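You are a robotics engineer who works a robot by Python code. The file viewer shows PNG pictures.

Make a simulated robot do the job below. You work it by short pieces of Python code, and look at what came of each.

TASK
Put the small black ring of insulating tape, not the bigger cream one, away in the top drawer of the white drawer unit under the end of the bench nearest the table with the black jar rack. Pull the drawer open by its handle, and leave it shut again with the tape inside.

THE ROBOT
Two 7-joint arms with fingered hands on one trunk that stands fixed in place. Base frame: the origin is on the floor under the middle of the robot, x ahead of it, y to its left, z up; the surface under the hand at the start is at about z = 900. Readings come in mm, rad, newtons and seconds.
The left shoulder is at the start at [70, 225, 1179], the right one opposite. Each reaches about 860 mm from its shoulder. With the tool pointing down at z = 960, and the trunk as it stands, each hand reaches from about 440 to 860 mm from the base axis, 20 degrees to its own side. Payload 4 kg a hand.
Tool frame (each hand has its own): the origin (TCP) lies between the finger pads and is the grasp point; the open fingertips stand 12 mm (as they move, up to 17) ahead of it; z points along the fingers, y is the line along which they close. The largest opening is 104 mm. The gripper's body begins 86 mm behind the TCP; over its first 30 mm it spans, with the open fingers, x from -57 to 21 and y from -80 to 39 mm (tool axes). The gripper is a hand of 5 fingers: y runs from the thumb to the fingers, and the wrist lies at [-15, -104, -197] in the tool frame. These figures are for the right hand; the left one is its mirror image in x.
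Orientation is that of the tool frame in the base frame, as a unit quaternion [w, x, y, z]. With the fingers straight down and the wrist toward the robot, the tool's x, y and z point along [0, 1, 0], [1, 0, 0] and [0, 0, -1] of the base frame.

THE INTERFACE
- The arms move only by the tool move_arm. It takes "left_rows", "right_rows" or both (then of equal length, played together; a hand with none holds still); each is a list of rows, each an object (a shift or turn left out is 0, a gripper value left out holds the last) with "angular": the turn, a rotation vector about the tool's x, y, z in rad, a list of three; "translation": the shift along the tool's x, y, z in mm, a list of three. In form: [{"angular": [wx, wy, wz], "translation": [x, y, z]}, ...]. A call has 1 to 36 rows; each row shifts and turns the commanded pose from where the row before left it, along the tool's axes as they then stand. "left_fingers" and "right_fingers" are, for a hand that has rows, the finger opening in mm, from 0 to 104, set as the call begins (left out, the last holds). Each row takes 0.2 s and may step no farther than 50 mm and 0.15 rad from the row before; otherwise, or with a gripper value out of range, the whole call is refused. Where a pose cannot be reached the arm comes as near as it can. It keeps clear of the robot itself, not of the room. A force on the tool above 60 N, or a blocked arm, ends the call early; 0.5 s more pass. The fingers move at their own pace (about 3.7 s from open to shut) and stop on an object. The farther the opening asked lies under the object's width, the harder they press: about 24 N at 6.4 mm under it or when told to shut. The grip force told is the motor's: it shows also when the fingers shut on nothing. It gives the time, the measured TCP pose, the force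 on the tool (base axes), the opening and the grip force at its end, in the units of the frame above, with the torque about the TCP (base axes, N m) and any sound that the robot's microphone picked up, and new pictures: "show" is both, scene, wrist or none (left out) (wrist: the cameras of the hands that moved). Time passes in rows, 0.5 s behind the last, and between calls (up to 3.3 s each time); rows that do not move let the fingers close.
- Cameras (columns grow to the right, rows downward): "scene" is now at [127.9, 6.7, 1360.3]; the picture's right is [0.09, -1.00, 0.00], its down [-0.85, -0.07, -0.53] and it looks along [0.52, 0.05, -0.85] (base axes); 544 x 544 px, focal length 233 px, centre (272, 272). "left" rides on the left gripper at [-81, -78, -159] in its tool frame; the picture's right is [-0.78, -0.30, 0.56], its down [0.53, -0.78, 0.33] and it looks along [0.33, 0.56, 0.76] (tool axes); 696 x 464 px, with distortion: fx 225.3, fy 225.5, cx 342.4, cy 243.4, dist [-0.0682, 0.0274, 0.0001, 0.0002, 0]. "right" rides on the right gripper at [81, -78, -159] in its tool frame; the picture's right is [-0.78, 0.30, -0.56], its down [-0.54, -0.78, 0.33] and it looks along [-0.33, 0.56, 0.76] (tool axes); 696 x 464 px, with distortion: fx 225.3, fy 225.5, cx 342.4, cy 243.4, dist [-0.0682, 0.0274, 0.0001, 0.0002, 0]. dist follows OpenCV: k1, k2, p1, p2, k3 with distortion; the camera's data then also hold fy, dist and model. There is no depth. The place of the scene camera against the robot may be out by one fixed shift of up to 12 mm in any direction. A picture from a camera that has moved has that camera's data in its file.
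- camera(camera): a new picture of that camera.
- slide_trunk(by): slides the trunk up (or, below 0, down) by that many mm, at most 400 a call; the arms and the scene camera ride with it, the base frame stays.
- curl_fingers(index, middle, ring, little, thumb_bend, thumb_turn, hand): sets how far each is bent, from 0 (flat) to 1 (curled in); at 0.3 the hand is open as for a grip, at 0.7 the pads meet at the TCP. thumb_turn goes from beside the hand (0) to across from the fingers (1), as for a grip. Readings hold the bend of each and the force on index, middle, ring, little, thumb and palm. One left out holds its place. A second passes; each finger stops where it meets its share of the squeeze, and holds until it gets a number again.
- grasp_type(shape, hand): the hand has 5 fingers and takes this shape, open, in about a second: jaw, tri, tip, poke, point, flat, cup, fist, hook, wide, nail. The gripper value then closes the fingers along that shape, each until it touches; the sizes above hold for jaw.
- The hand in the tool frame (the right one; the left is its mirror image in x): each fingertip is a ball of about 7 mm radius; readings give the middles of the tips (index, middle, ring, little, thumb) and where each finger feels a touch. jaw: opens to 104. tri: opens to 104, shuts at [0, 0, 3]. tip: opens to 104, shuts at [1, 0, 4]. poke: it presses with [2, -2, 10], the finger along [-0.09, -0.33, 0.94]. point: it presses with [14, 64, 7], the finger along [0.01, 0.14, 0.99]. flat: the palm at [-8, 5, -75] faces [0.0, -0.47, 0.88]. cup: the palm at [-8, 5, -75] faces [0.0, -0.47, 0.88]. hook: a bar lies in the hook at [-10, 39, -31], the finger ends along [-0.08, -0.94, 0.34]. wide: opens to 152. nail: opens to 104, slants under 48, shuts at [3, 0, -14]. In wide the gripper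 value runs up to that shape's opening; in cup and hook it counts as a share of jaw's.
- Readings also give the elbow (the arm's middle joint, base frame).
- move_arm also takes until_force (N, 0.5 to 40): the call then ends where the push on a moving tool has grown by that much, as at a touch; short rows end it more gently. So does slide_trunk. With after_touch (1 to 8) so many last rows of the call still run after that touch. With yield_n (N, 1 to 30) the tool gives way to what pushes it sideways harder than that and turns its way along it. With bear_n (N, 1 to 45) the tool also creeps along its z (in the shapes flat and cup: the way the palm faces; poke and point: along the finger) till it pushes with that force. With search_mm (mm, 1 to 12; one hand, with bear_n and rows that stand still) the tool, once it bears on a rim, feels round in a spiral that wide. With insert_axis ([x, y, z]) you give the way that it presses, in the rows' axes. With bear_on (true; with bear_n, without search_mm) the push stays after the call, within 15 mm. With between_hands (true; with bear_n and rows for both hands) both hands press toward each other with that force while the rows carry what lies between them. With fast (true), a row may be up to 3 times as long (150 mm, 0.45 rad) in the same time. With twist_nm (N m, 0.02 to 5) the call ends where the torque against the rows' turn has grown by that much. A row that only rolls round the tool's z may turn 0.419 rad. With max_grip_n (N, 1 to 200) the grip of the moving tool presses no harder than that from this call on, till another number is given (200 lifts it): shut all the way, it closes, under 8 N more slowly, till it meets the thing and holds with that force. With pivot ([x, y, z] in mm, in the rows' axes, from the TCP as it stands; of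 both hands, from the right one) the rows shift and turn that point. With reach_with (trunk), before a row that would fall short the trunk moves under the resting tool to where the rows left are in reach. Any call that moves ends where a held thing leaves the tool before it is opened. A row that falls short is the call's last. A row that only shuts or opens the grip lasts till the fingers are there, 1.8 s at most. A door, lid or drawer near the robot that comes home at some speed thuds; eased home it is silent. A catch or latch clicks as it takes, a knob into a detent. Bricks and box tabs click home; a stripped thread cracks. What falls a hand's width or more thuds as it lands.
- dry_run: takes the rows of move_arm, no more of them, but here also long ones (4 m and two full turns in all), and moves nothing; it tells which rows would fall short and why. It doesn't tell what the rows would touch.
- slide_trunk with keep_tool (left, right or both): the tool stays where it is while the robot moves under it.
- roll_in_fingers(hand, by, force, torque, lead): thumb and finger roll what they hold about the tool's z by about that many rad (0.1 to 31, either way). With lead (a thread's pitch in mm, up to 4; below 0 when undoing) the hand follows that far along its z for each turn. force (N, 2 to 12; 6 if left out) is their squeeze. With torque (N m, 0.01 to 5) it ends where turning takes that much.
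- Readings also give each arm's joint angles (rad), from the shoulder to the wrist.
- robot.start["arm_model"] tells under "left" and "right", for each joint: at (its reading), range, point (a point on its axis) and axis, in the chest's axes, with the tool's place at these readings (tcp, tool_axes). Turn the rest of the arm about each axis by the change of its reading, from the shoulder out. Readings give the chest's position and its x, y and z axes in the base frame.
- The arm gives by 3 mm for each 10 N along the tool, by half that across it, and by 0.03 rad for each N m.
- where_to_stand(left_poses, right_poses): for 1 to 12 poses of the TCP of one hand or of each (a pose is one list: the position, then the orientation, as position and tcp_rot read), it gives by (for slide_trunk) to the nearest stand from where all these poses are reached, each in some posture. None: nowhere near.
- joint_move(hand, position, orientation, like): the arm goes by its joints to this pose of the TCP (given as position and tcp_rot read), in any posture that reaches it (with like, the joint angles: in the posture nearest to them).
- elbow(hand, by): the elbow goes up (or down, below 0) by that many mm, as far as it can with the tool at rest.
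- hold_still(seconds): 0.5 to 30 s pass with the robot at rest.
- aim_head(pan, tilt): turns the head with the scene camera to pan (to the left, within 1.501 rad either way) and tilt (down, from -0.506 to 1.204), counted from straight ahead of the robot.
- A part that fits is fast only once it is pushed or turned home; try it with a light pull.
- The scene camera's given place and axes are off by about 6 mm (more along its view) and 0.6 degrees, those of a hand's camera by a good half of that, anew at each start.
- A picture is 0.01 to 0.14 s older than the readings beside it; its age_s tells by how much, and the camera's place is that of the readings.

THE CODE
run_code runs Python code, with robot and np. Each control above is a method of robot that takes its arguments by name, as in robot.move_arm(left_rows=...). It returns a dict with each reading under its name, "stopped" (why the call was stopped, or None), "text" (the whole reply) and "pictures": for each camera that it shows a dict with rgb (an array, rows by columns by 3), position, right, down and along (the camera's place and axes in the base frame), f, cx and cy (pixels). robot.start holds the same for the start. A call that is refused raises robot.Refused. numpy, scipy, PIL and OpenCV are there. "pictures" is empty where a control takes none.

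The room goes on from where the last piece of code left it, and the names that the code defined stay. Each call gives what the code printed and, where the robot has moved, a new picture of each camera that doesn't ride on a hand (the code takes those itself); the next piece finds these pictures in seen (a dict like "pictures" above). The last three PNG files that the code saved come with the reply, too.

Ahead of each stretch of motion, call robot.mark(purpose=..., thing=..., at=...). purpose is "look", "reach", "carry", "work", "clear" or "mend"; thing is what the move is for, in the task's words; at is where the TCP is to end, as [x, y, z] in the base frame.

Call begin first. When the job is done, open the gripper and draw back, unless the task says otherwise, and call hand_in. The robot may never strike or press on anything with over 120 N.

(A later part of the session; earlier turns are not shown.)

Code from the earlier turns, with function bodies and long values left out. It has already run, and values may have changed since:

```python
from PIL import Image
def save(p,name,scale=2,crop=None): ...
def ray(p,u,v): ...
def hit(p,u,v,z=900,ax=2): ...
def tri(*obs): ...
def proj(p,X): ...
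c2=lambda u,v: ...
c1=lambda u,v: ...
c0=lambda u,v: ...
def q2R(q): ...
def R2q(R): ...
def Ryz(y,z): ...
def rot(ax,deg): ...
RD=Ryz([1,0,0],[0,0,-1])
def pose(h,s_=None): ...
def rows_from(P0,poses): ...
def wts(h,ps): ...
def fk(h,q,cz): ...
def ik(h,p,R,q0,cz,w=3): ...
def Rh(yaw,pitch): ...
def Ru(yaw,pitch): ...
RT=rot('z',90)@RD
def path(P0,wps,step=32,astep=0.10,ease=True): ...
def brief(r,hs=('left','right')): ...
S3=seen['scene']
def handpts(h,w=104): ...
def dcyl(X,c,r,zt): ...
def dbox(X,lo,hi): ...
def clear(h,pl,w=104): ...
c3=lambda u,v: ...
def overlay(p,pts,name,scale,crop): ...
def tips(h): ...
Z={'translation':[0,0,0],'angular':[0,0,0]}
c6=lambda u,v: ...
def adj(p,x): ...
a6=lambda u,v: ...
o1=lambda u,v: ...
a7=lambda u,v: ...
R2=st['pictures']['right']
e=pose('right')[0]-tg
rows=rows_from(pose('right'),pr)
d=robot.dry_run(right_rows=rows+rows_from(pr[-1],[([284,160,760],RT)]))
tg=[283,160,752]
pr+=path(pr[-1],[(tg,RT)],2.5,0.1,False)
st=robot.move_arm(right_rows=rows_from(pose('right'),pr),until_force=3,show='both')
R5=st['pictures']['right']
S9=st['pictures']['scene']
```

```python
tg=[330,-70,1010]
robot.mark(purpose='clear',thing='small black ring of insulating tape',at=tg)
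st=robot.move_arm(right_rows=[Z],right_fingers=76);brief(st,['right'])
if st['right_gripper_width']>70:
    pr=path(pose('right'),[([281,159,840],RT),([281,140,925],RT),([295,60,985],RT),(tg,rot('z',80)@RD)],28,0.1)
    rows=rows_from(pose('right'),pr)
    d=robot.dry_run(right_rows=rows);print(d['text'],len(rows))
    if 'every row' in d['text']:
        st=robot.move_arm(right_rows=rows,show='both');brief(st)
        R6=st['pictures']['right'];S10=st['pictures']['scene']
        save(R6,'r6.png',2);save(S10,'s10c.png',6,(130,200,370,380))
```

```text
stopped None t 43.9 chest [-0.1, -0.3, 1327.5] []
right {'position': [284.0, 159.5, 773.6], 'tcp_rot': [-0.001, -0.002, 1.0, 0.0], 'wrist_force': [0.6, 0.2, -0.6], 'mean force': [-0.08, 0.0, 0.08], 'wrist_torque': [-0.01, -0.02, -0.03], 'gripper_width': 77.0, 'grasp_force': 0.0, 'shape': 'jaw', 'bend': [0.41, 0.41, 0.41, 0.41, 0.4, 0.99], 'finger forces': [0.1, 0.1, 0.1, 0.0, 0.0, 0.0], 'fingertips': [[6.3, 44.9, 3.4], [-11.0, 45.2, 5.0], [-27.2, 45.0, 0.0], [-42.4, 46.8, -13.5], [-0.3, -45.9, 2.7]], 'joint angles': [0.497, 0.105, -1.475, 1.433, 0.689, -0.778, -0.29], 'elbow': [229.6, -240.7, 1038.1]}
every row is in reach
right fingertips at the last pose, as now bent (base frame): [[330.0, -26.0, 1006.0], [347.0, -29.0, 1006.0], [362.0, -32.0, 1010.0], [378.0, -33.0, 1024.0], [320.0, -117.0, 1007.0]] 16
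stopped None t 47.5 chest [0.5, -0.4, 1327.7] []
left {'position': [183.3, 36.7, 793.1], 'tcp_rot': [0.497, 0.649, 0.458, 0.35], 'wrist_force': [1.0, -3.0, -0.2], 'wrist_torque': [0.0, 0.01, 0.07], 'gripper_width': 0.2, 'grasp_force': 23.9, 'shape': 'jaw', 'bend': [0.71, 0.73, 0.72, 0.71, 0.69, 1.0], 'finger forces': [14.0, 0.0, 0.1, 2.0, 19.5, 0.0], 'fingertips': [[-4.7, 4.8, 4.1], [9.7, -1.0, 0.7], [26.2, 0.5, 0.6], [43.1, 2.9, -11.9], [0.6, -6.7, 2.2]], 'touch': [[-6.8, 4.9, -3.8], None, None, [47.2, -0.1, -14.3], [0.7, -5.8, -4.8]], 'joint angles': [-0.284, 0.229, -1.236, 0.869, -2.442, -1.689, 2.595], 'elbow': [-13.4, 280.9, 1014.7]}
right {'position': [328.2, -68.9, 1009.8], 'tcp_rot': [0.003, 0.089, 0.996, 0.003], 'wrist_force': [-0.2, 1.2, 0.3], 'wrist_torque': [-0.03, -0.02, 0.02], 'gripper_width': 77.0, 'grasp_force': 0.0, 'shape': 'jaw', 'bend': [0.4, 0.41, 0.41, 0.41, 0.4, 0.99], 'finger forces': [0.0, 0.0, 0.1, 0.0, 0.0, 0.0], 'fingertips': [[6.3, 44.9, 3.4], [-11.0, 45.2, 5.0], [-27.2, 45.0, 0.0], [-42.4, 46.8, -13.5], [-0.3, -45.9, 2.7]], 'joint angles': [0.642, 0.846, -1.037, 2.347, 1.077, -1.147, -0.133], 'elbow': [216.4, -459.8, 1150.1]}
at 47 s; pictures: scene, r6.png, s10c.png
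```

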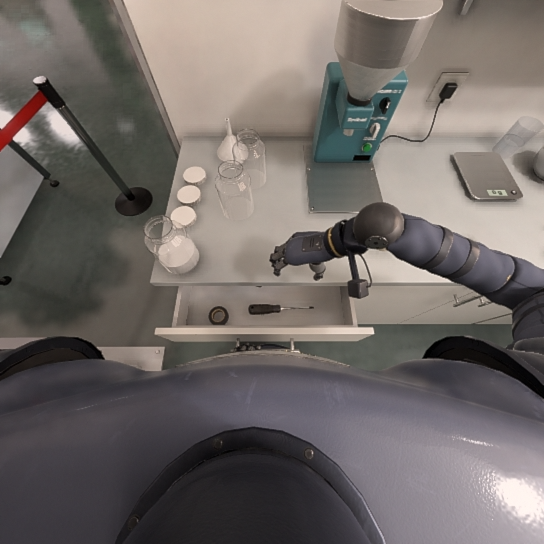

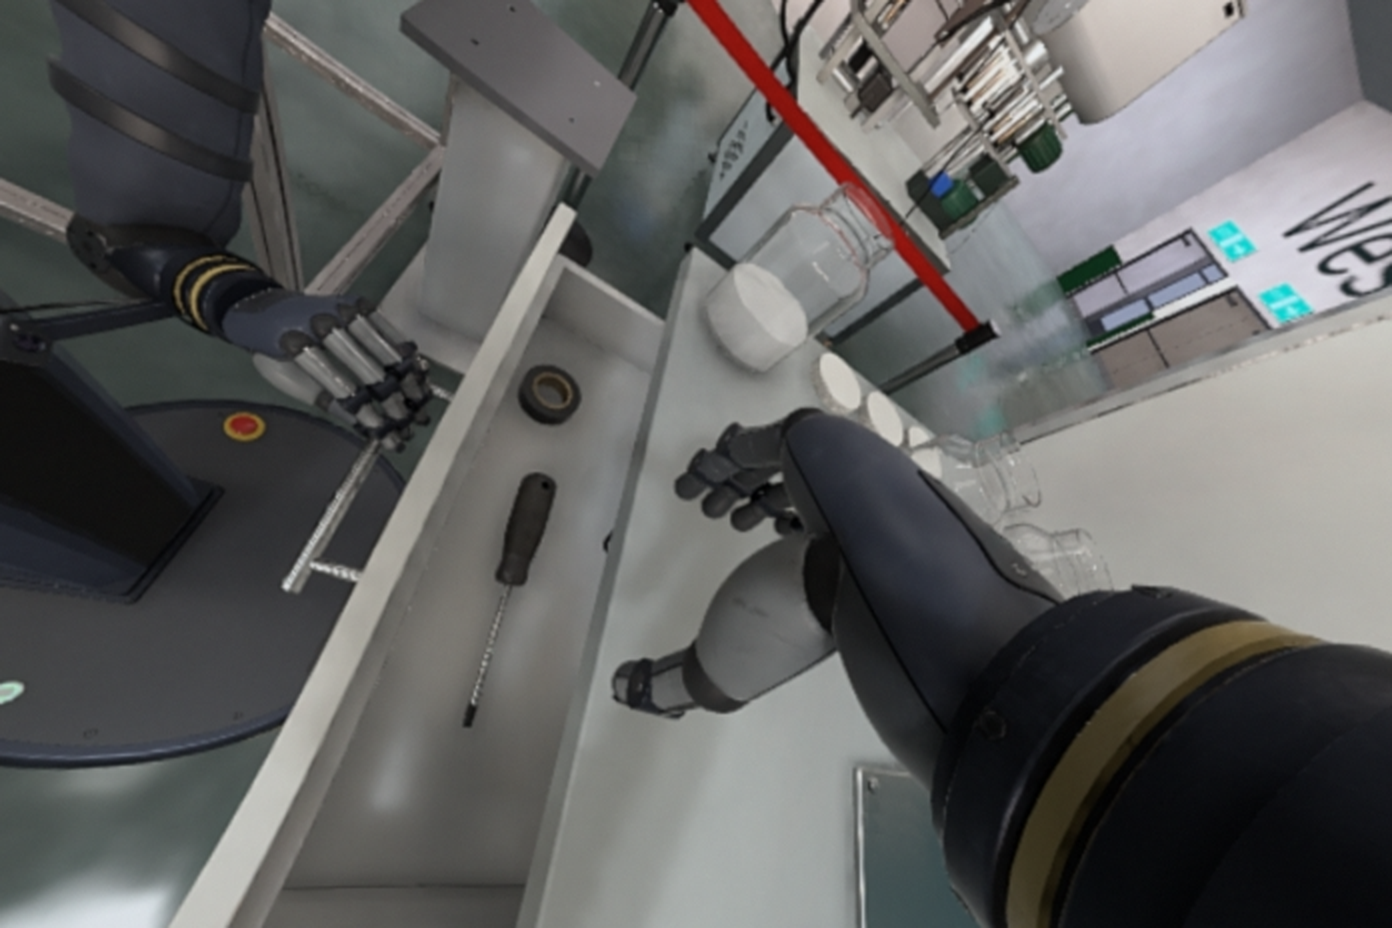

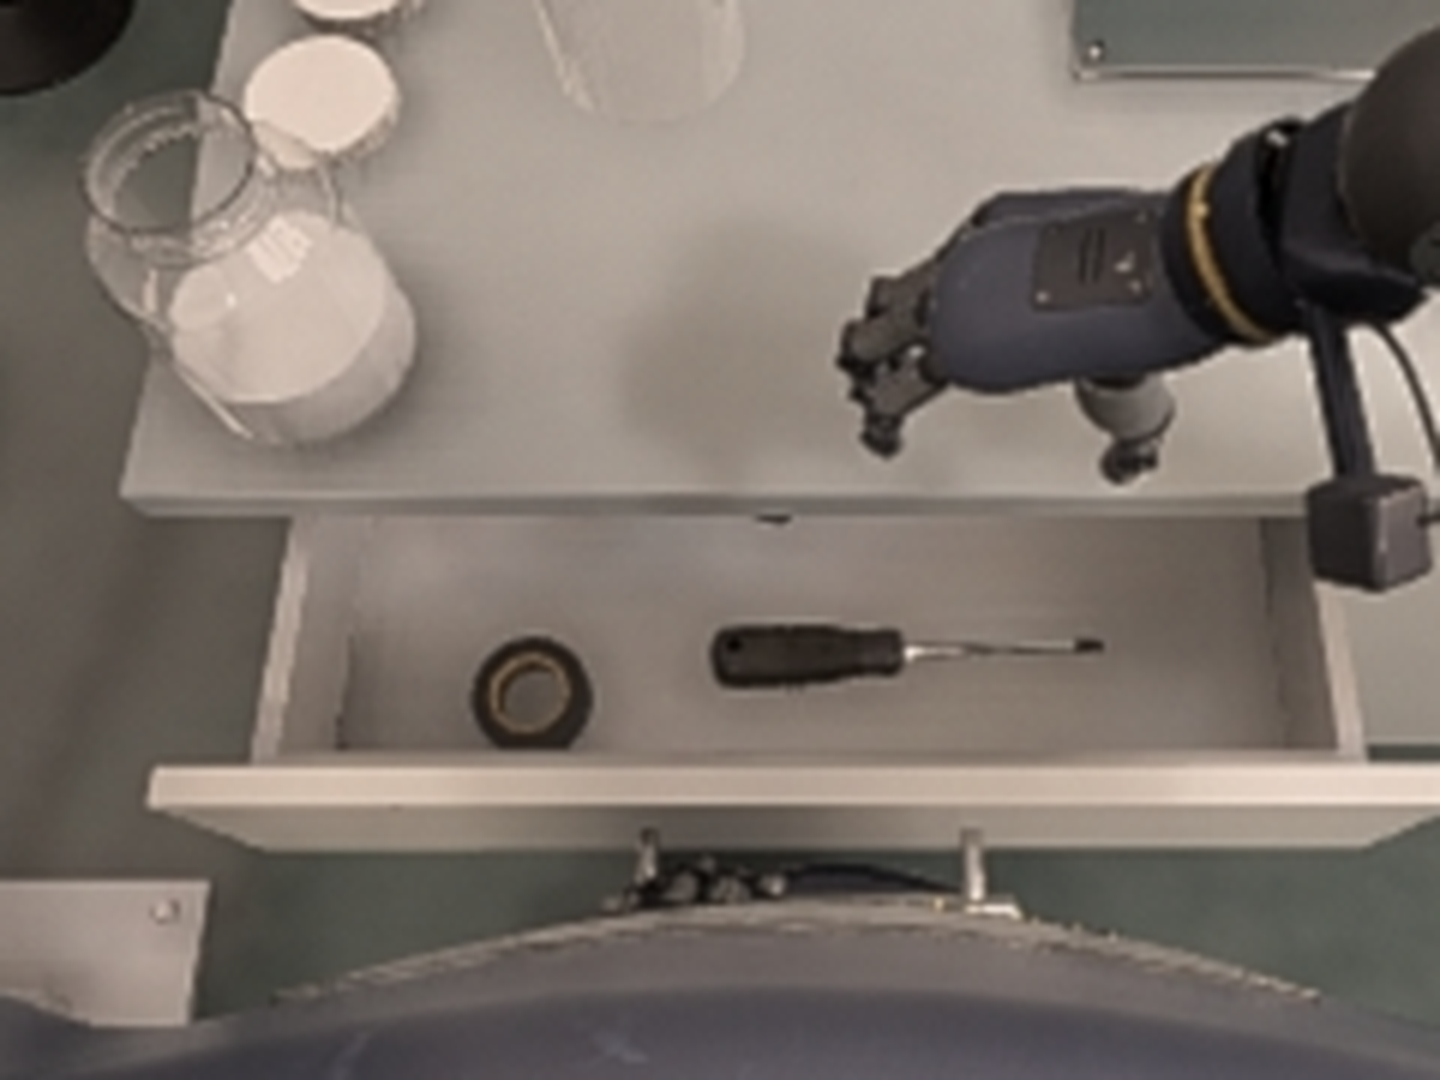

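```python
p0,R0_=pose('left')
pl=path((p0,R0_),[([345,37,795.5],R0_)],12,0.1,False)
pl+=path(pl[-1],[([375,37,796],R0_)],2.5,0.1,False)
robot.mark(purpose='work',thing='top drawer, pushed shut by its handle',at=[360,37,796])
st=robot.move_arm(left_rows=rows_from((p0,R0_),pl),until_force=16,show='both');brief(st,['left']);print(st['text'][:300])
L5=st['pictures']['left'];S11=st['pictures']['scene']
save(L5,'l5.png',2);save(S11,'s11c.png',6,(140,230,380,380))
R7=robot.camera(camera='right')['pictures']['right'];save(R7,'r7.png',2)
```

```text
stopped None t 56.8 chest [-0.2, -0.5, 1328.6] [('heard', 'click')]
left {'position': [368.5, 38.5, 793.4], 'tcp_rot': [0.494, 0.652, 0.457, 0.35], 'wrist_force': [-7.1, -2.9, -4.1], 'wrist_torque': [0.02, -0.17, 0.1], 'gripper_width': 0.2, 'grasp_force': 24.0, 'shape': 'jaw', 'bend': [0.71, 0.73, 0.72, 0.72, 0.7, 1.0], 'finger forces': [0.1, 0.0, 0.1, 2.2, 11.6, 0.1], 'fingertips': [[-6.9, 2.4, 3.9], [10.2, -3.0, 1.7], [26.2, 0.5, 0.6], [40.3, 0.8, -11.9], [-0.8, -5.9, 2.0]], 'touch': [None, None, None, [45.0, -0.1, -16.9], [-1.5, -7.7, -18.8]], 'joint angles': [0.005, 0.215, -1.157, 0.853, -2.342, -1.421, 2.723], 'elbow': [78.1, 276.1, 997.5]}
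time: 56.8
left_position: [368.5, 38.5, 793.4]
left_tcp_rot: [0.494, 0.652, 0.457, 0.35]
left_wrist_force: [-7.1, -2.9, -4.1]
left_wrist_torque: [0.02, -0.17, 0.1]
left_gripper_width: 0.2
left_grasp_force: 24.0
left_shape: jaw
left_bend: [0.71, 0.73, 0.72, 0.72, 0.7, 1.0]
left_finger forces: [0.1, 0
at 57 s; pictures: scene, l5.png, s11c.png, r7.png
```

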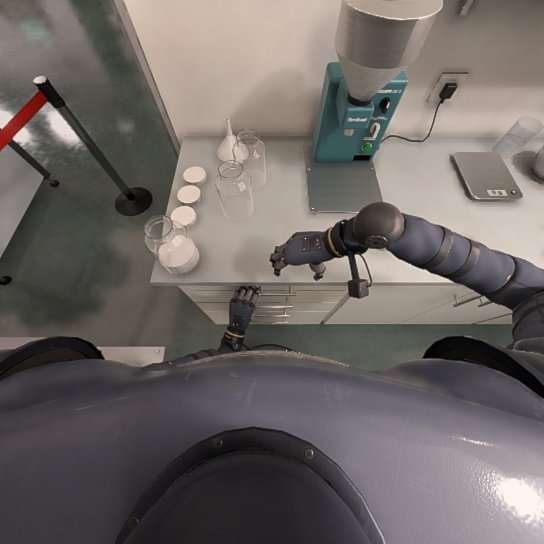

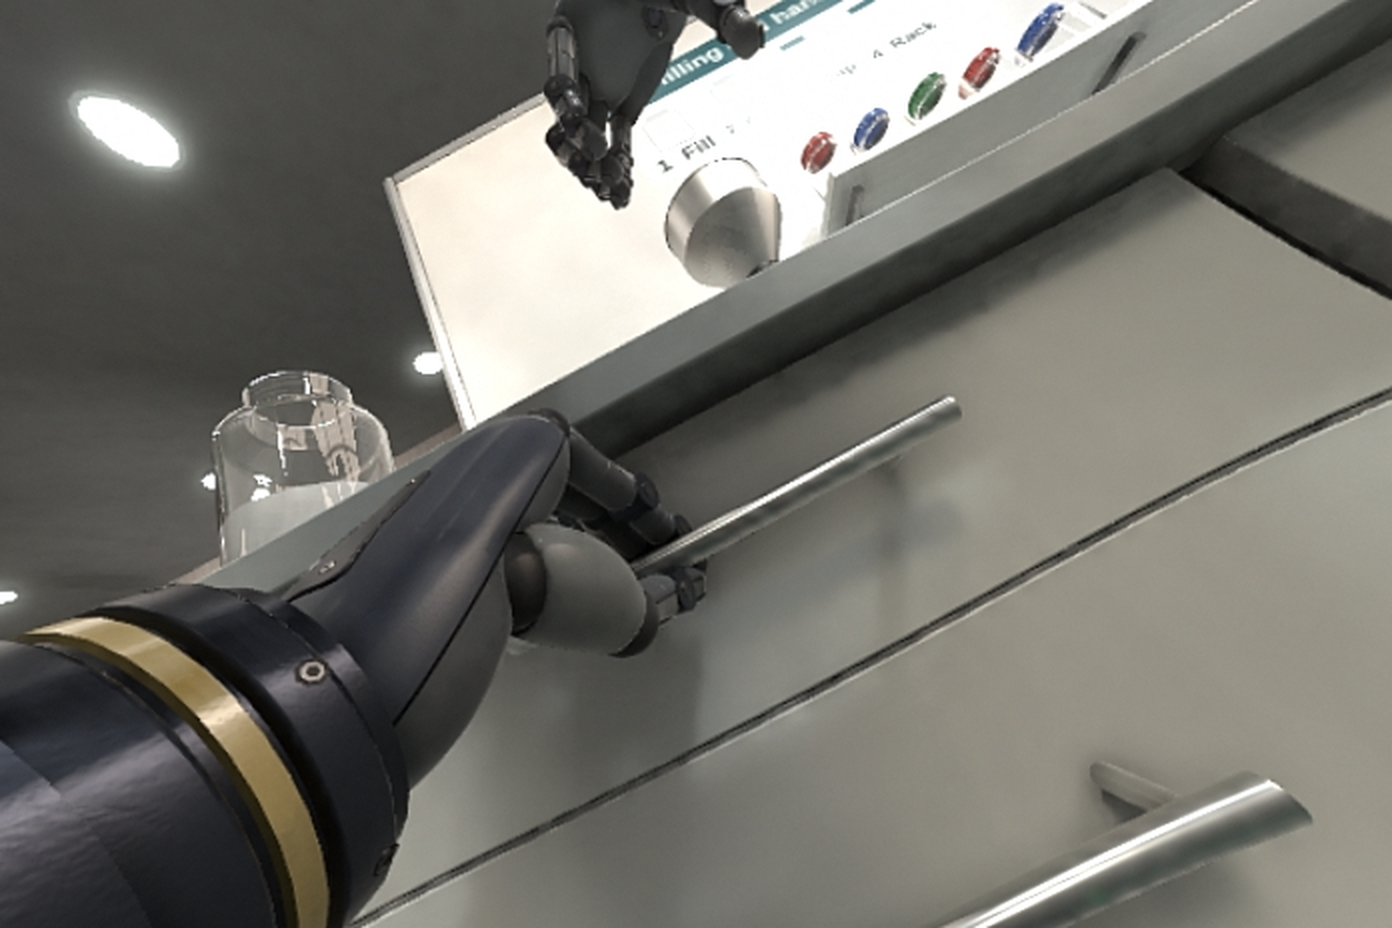

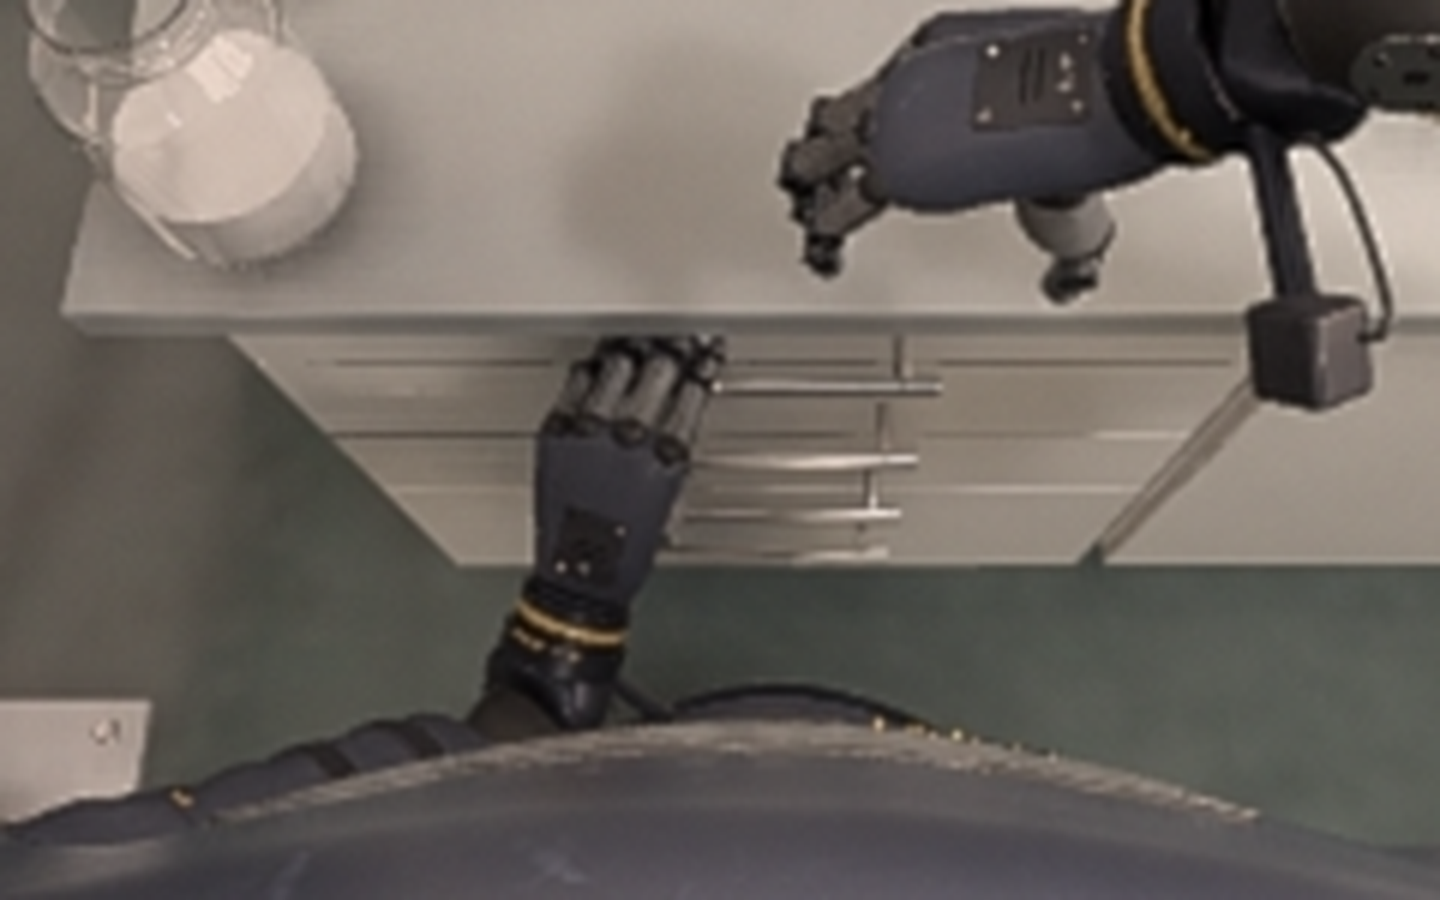

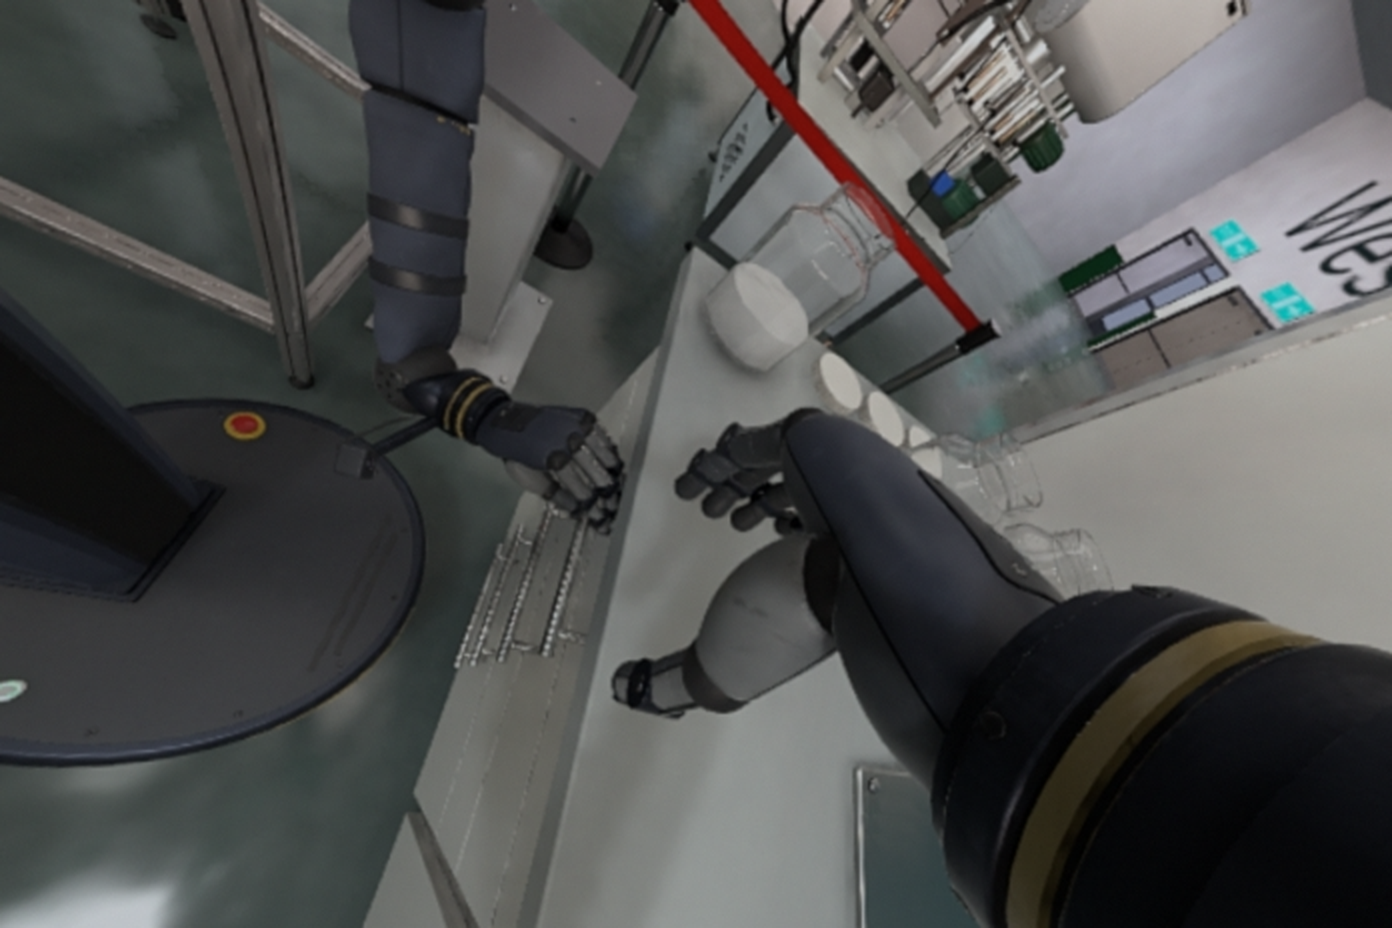

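```python
p0,R0_=pose('left')
tg=[235,80,810]
robot.mark(purpose='clear',thing='handle of the top drawer',at=tg)
pl=[(p0+[-d_,0,d_*0.15],R0_) for d_ in (1,2.5,4.5,7,9.5,12,14)]
st=robot.move_arm(left_rows=rows_from((p0,R0_),pl),left_fingers=44);brief(st,['left'])
if st['left_gripper_width']>36 and max(st['left_finger forces'])<1:
    pl=path(pose('left'),[([310,46,799],R0_),(tg,R0_)],26,0.1)
    st=robot.move_arm(left_rows=rows_from(pose('left'),pl),show='both');brief(st)
    L6=st['pictures']['left'];S12=st['pictures']['scene']
    save(L6,'l6.png',2);save(S12,'s12c.png',6,(140,230,380,340))
    Image.fromarray(np.hstack([S3['rgb'][40:350,120:544],S12['rgb'][40:350,120:544]]).astype(np.uint8)).resize((1696,620),Image.LANCZOS).save('cmp.png')
```

```text
stopped None t 60.7 chest [0.3, -0.3, 1328.7] []
left {'position': [361.3, 38.7, 800.4], 'tcp_rot': [0.495, 0.649, 0.458, 0.351], 'wrist_force': [-0.8, -0.9, -0.2], 'wrist_torque': [-0.02, -0.01, -0.01], 'gripper_width': 44.3, 'grasp_force': 0.1, 'shape': 'jaw', 'bend': [0.53, 0.53, 0.49, 0.53, 0.53, 1.0], 'finger forces': [0.0, 0.0, 0.6, 0.0, 0.0, 0.1], 'fingertips': [[-5.5, 28.5, 3.9], [11.2, 29.5, 4.2], [29.1, 33.8, 0.9], [41.5, 30.4, -12.2], [-0.3, -30.6, 3.3]], 'touch': [None, None, [32.6, 34.1, 9.5], None, None], 'joint angles': [-0.019, 0.237, -1.161, 0.911, -2.337, -1.421, 2.691], 'elbow': [72.1, 283.5, 1005.0]}
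stopped None t 62.7 chest [-0.0, -0.3, 1328.9] []
left {'position': [235.1, 80.4, 809.3], 'tcp_rot': [0.496, 0.652, 0.455, 0.348], 'wrist_force': [-0.3, -0.5, 0.5], 'wrist_torque': [0.03, -0.03, 0.02], 'gripper_width': 44.3, 'grasp_force': 0.1, 'shape': 'jaw', 'bend': [0.53, 0.53, 0.53, 0.53, 0.53, 1.0], 'finger forces': [0.0, 0.1, 0.0, 0.0, 0.1, 0.0], 'fingertips': [[-5.5, 28.5, 3.9], [11.2, 29.5, 4.2], [28.2, 29.5, -0.1], [41.5, 30.4, -12.2], [-0.3, -30.6, 3.3]], 'joint angles': [-0.244, 0.386, -1.196, 1.07, -2.4, -1.571, 2.621], 'elbow': [-0.3, 330.0, 1025.0]}
right {'position': [328.2, -68.7, 1009.7], 'tcp_rot': [0.003, 0.089, 0.996, 0.002], 'wrist_force': [0.0, 0.2, 0.9], 'wrist_torque': [0.01, 0.0, 0.01], 'gripper_width': 77.0, 'grasp_force': 0.0, 'shape': 'jaw', 'bend': [0.4, 0.41, 0.41, 0.41, 0.4, 0.99], 'finger forces': [0.0, 0.1, 0.0, 0.0, 0.0, 0.1], 'fingertips': [[6.3, 44.9, 3.4], [-11.0, 45.2, 5.0], [-27.2, 45.0, 0.0], [-42.4, 46.8, -13.5], [-0.3, -45.9, 2.7]], 'joint angles': [0.642, 0.846, -1.038, 2.346, 1.077, -1.148, -0.134], 'elbow': [216.4, -459.8, 1150.1]}
at 63 s; pictures: scene, l6.png, s12c.png, cmp.png
```

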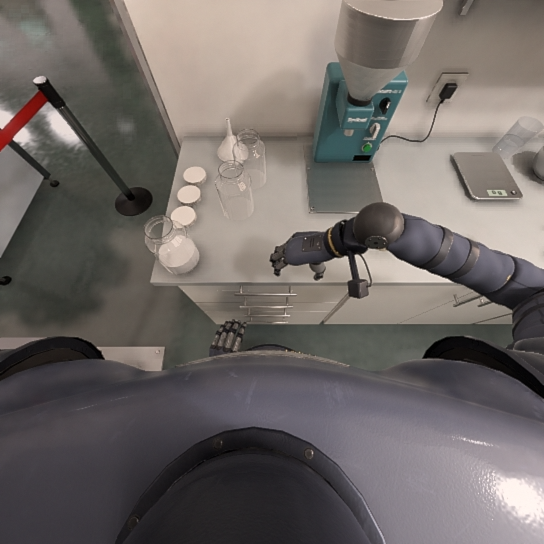

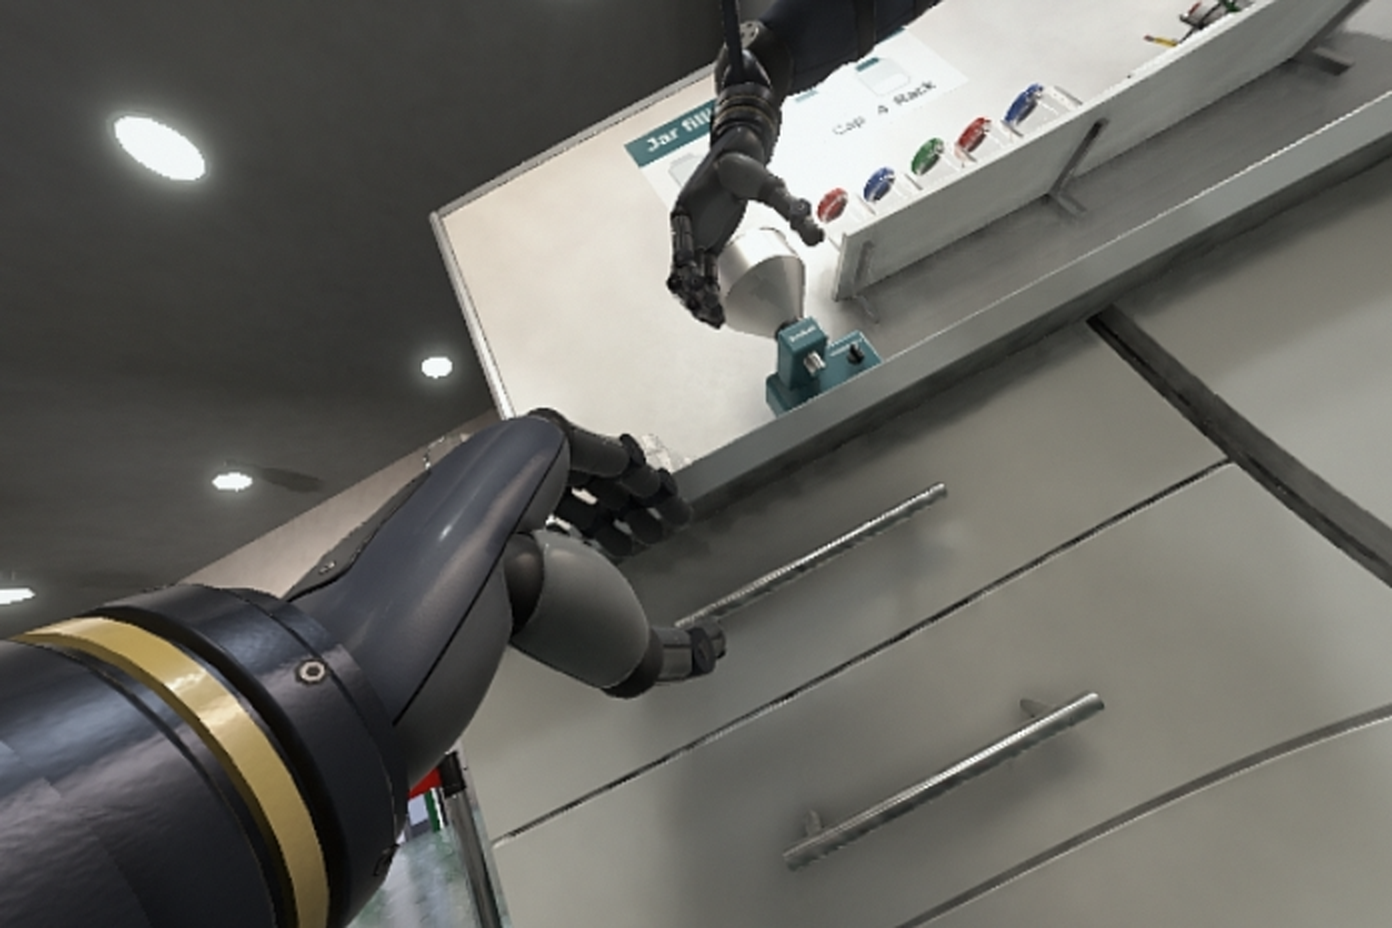

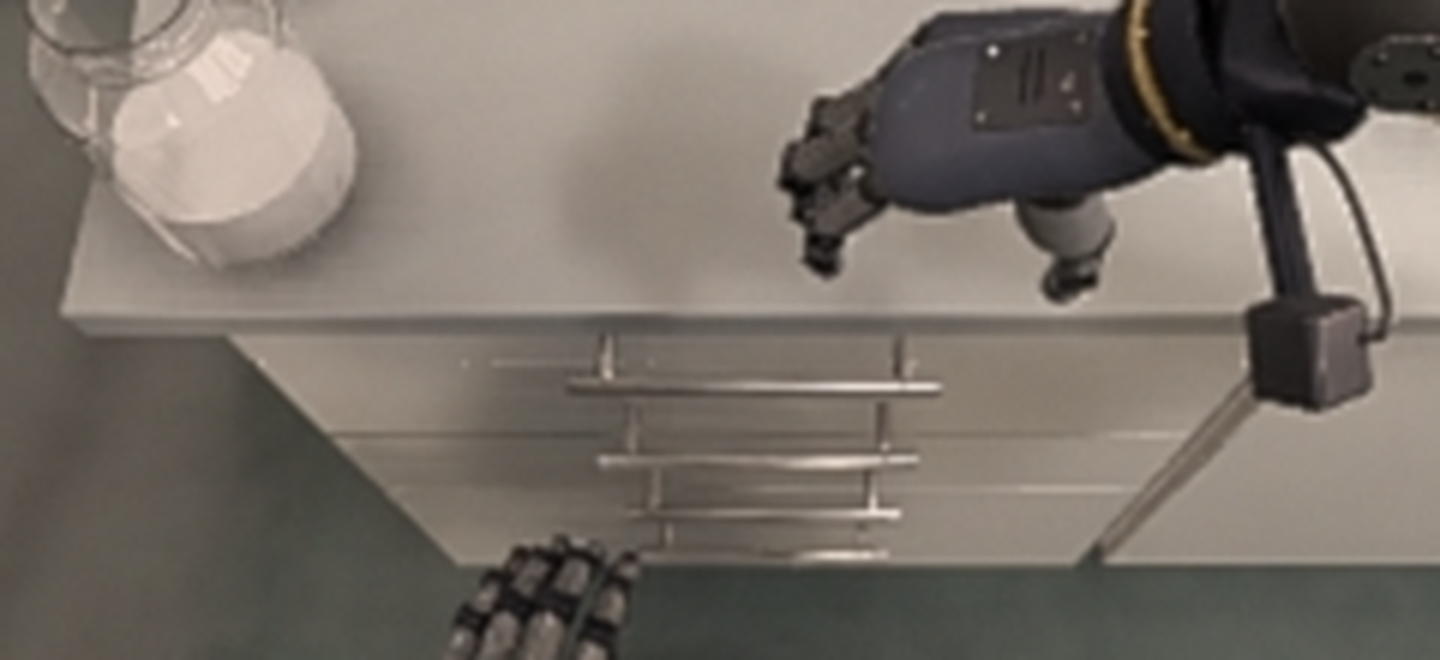

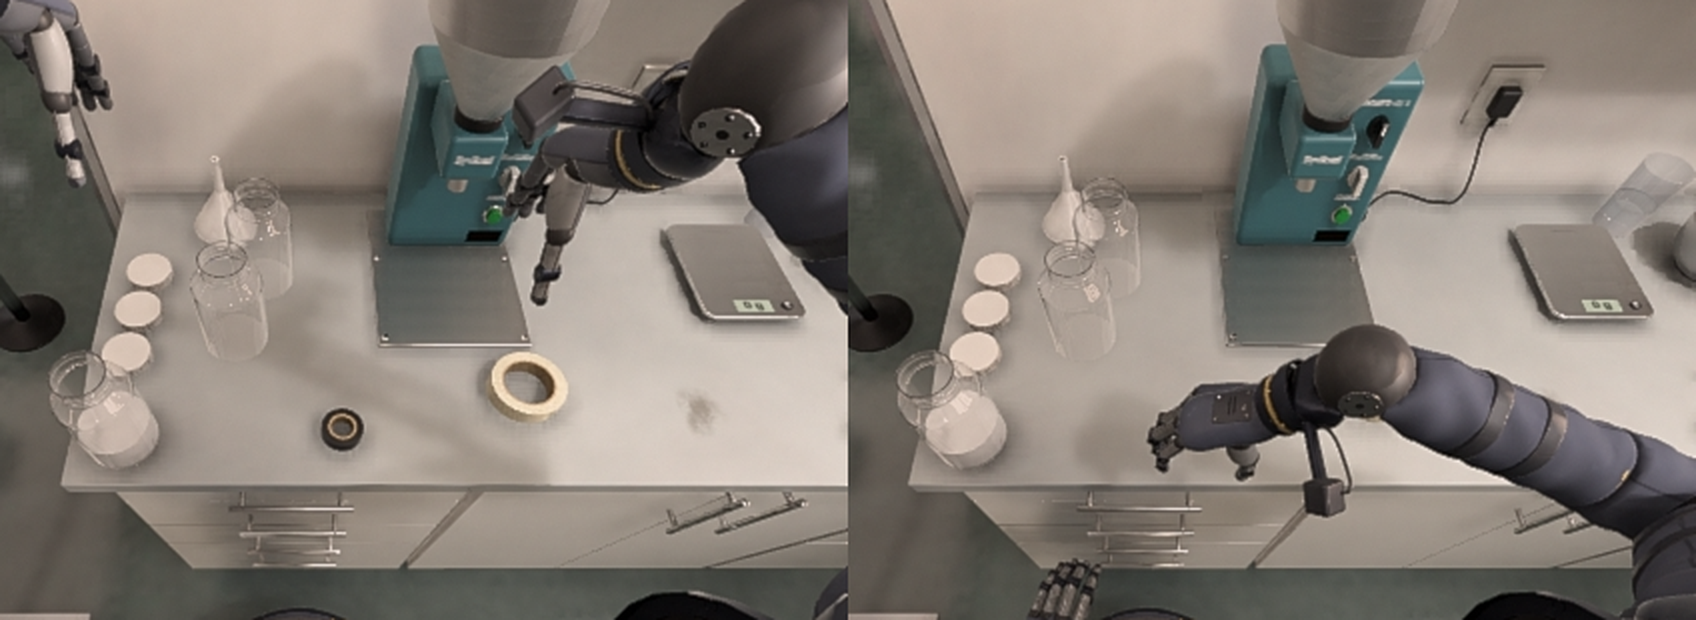

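Request:
hand_in()

```text
Handed in.
```

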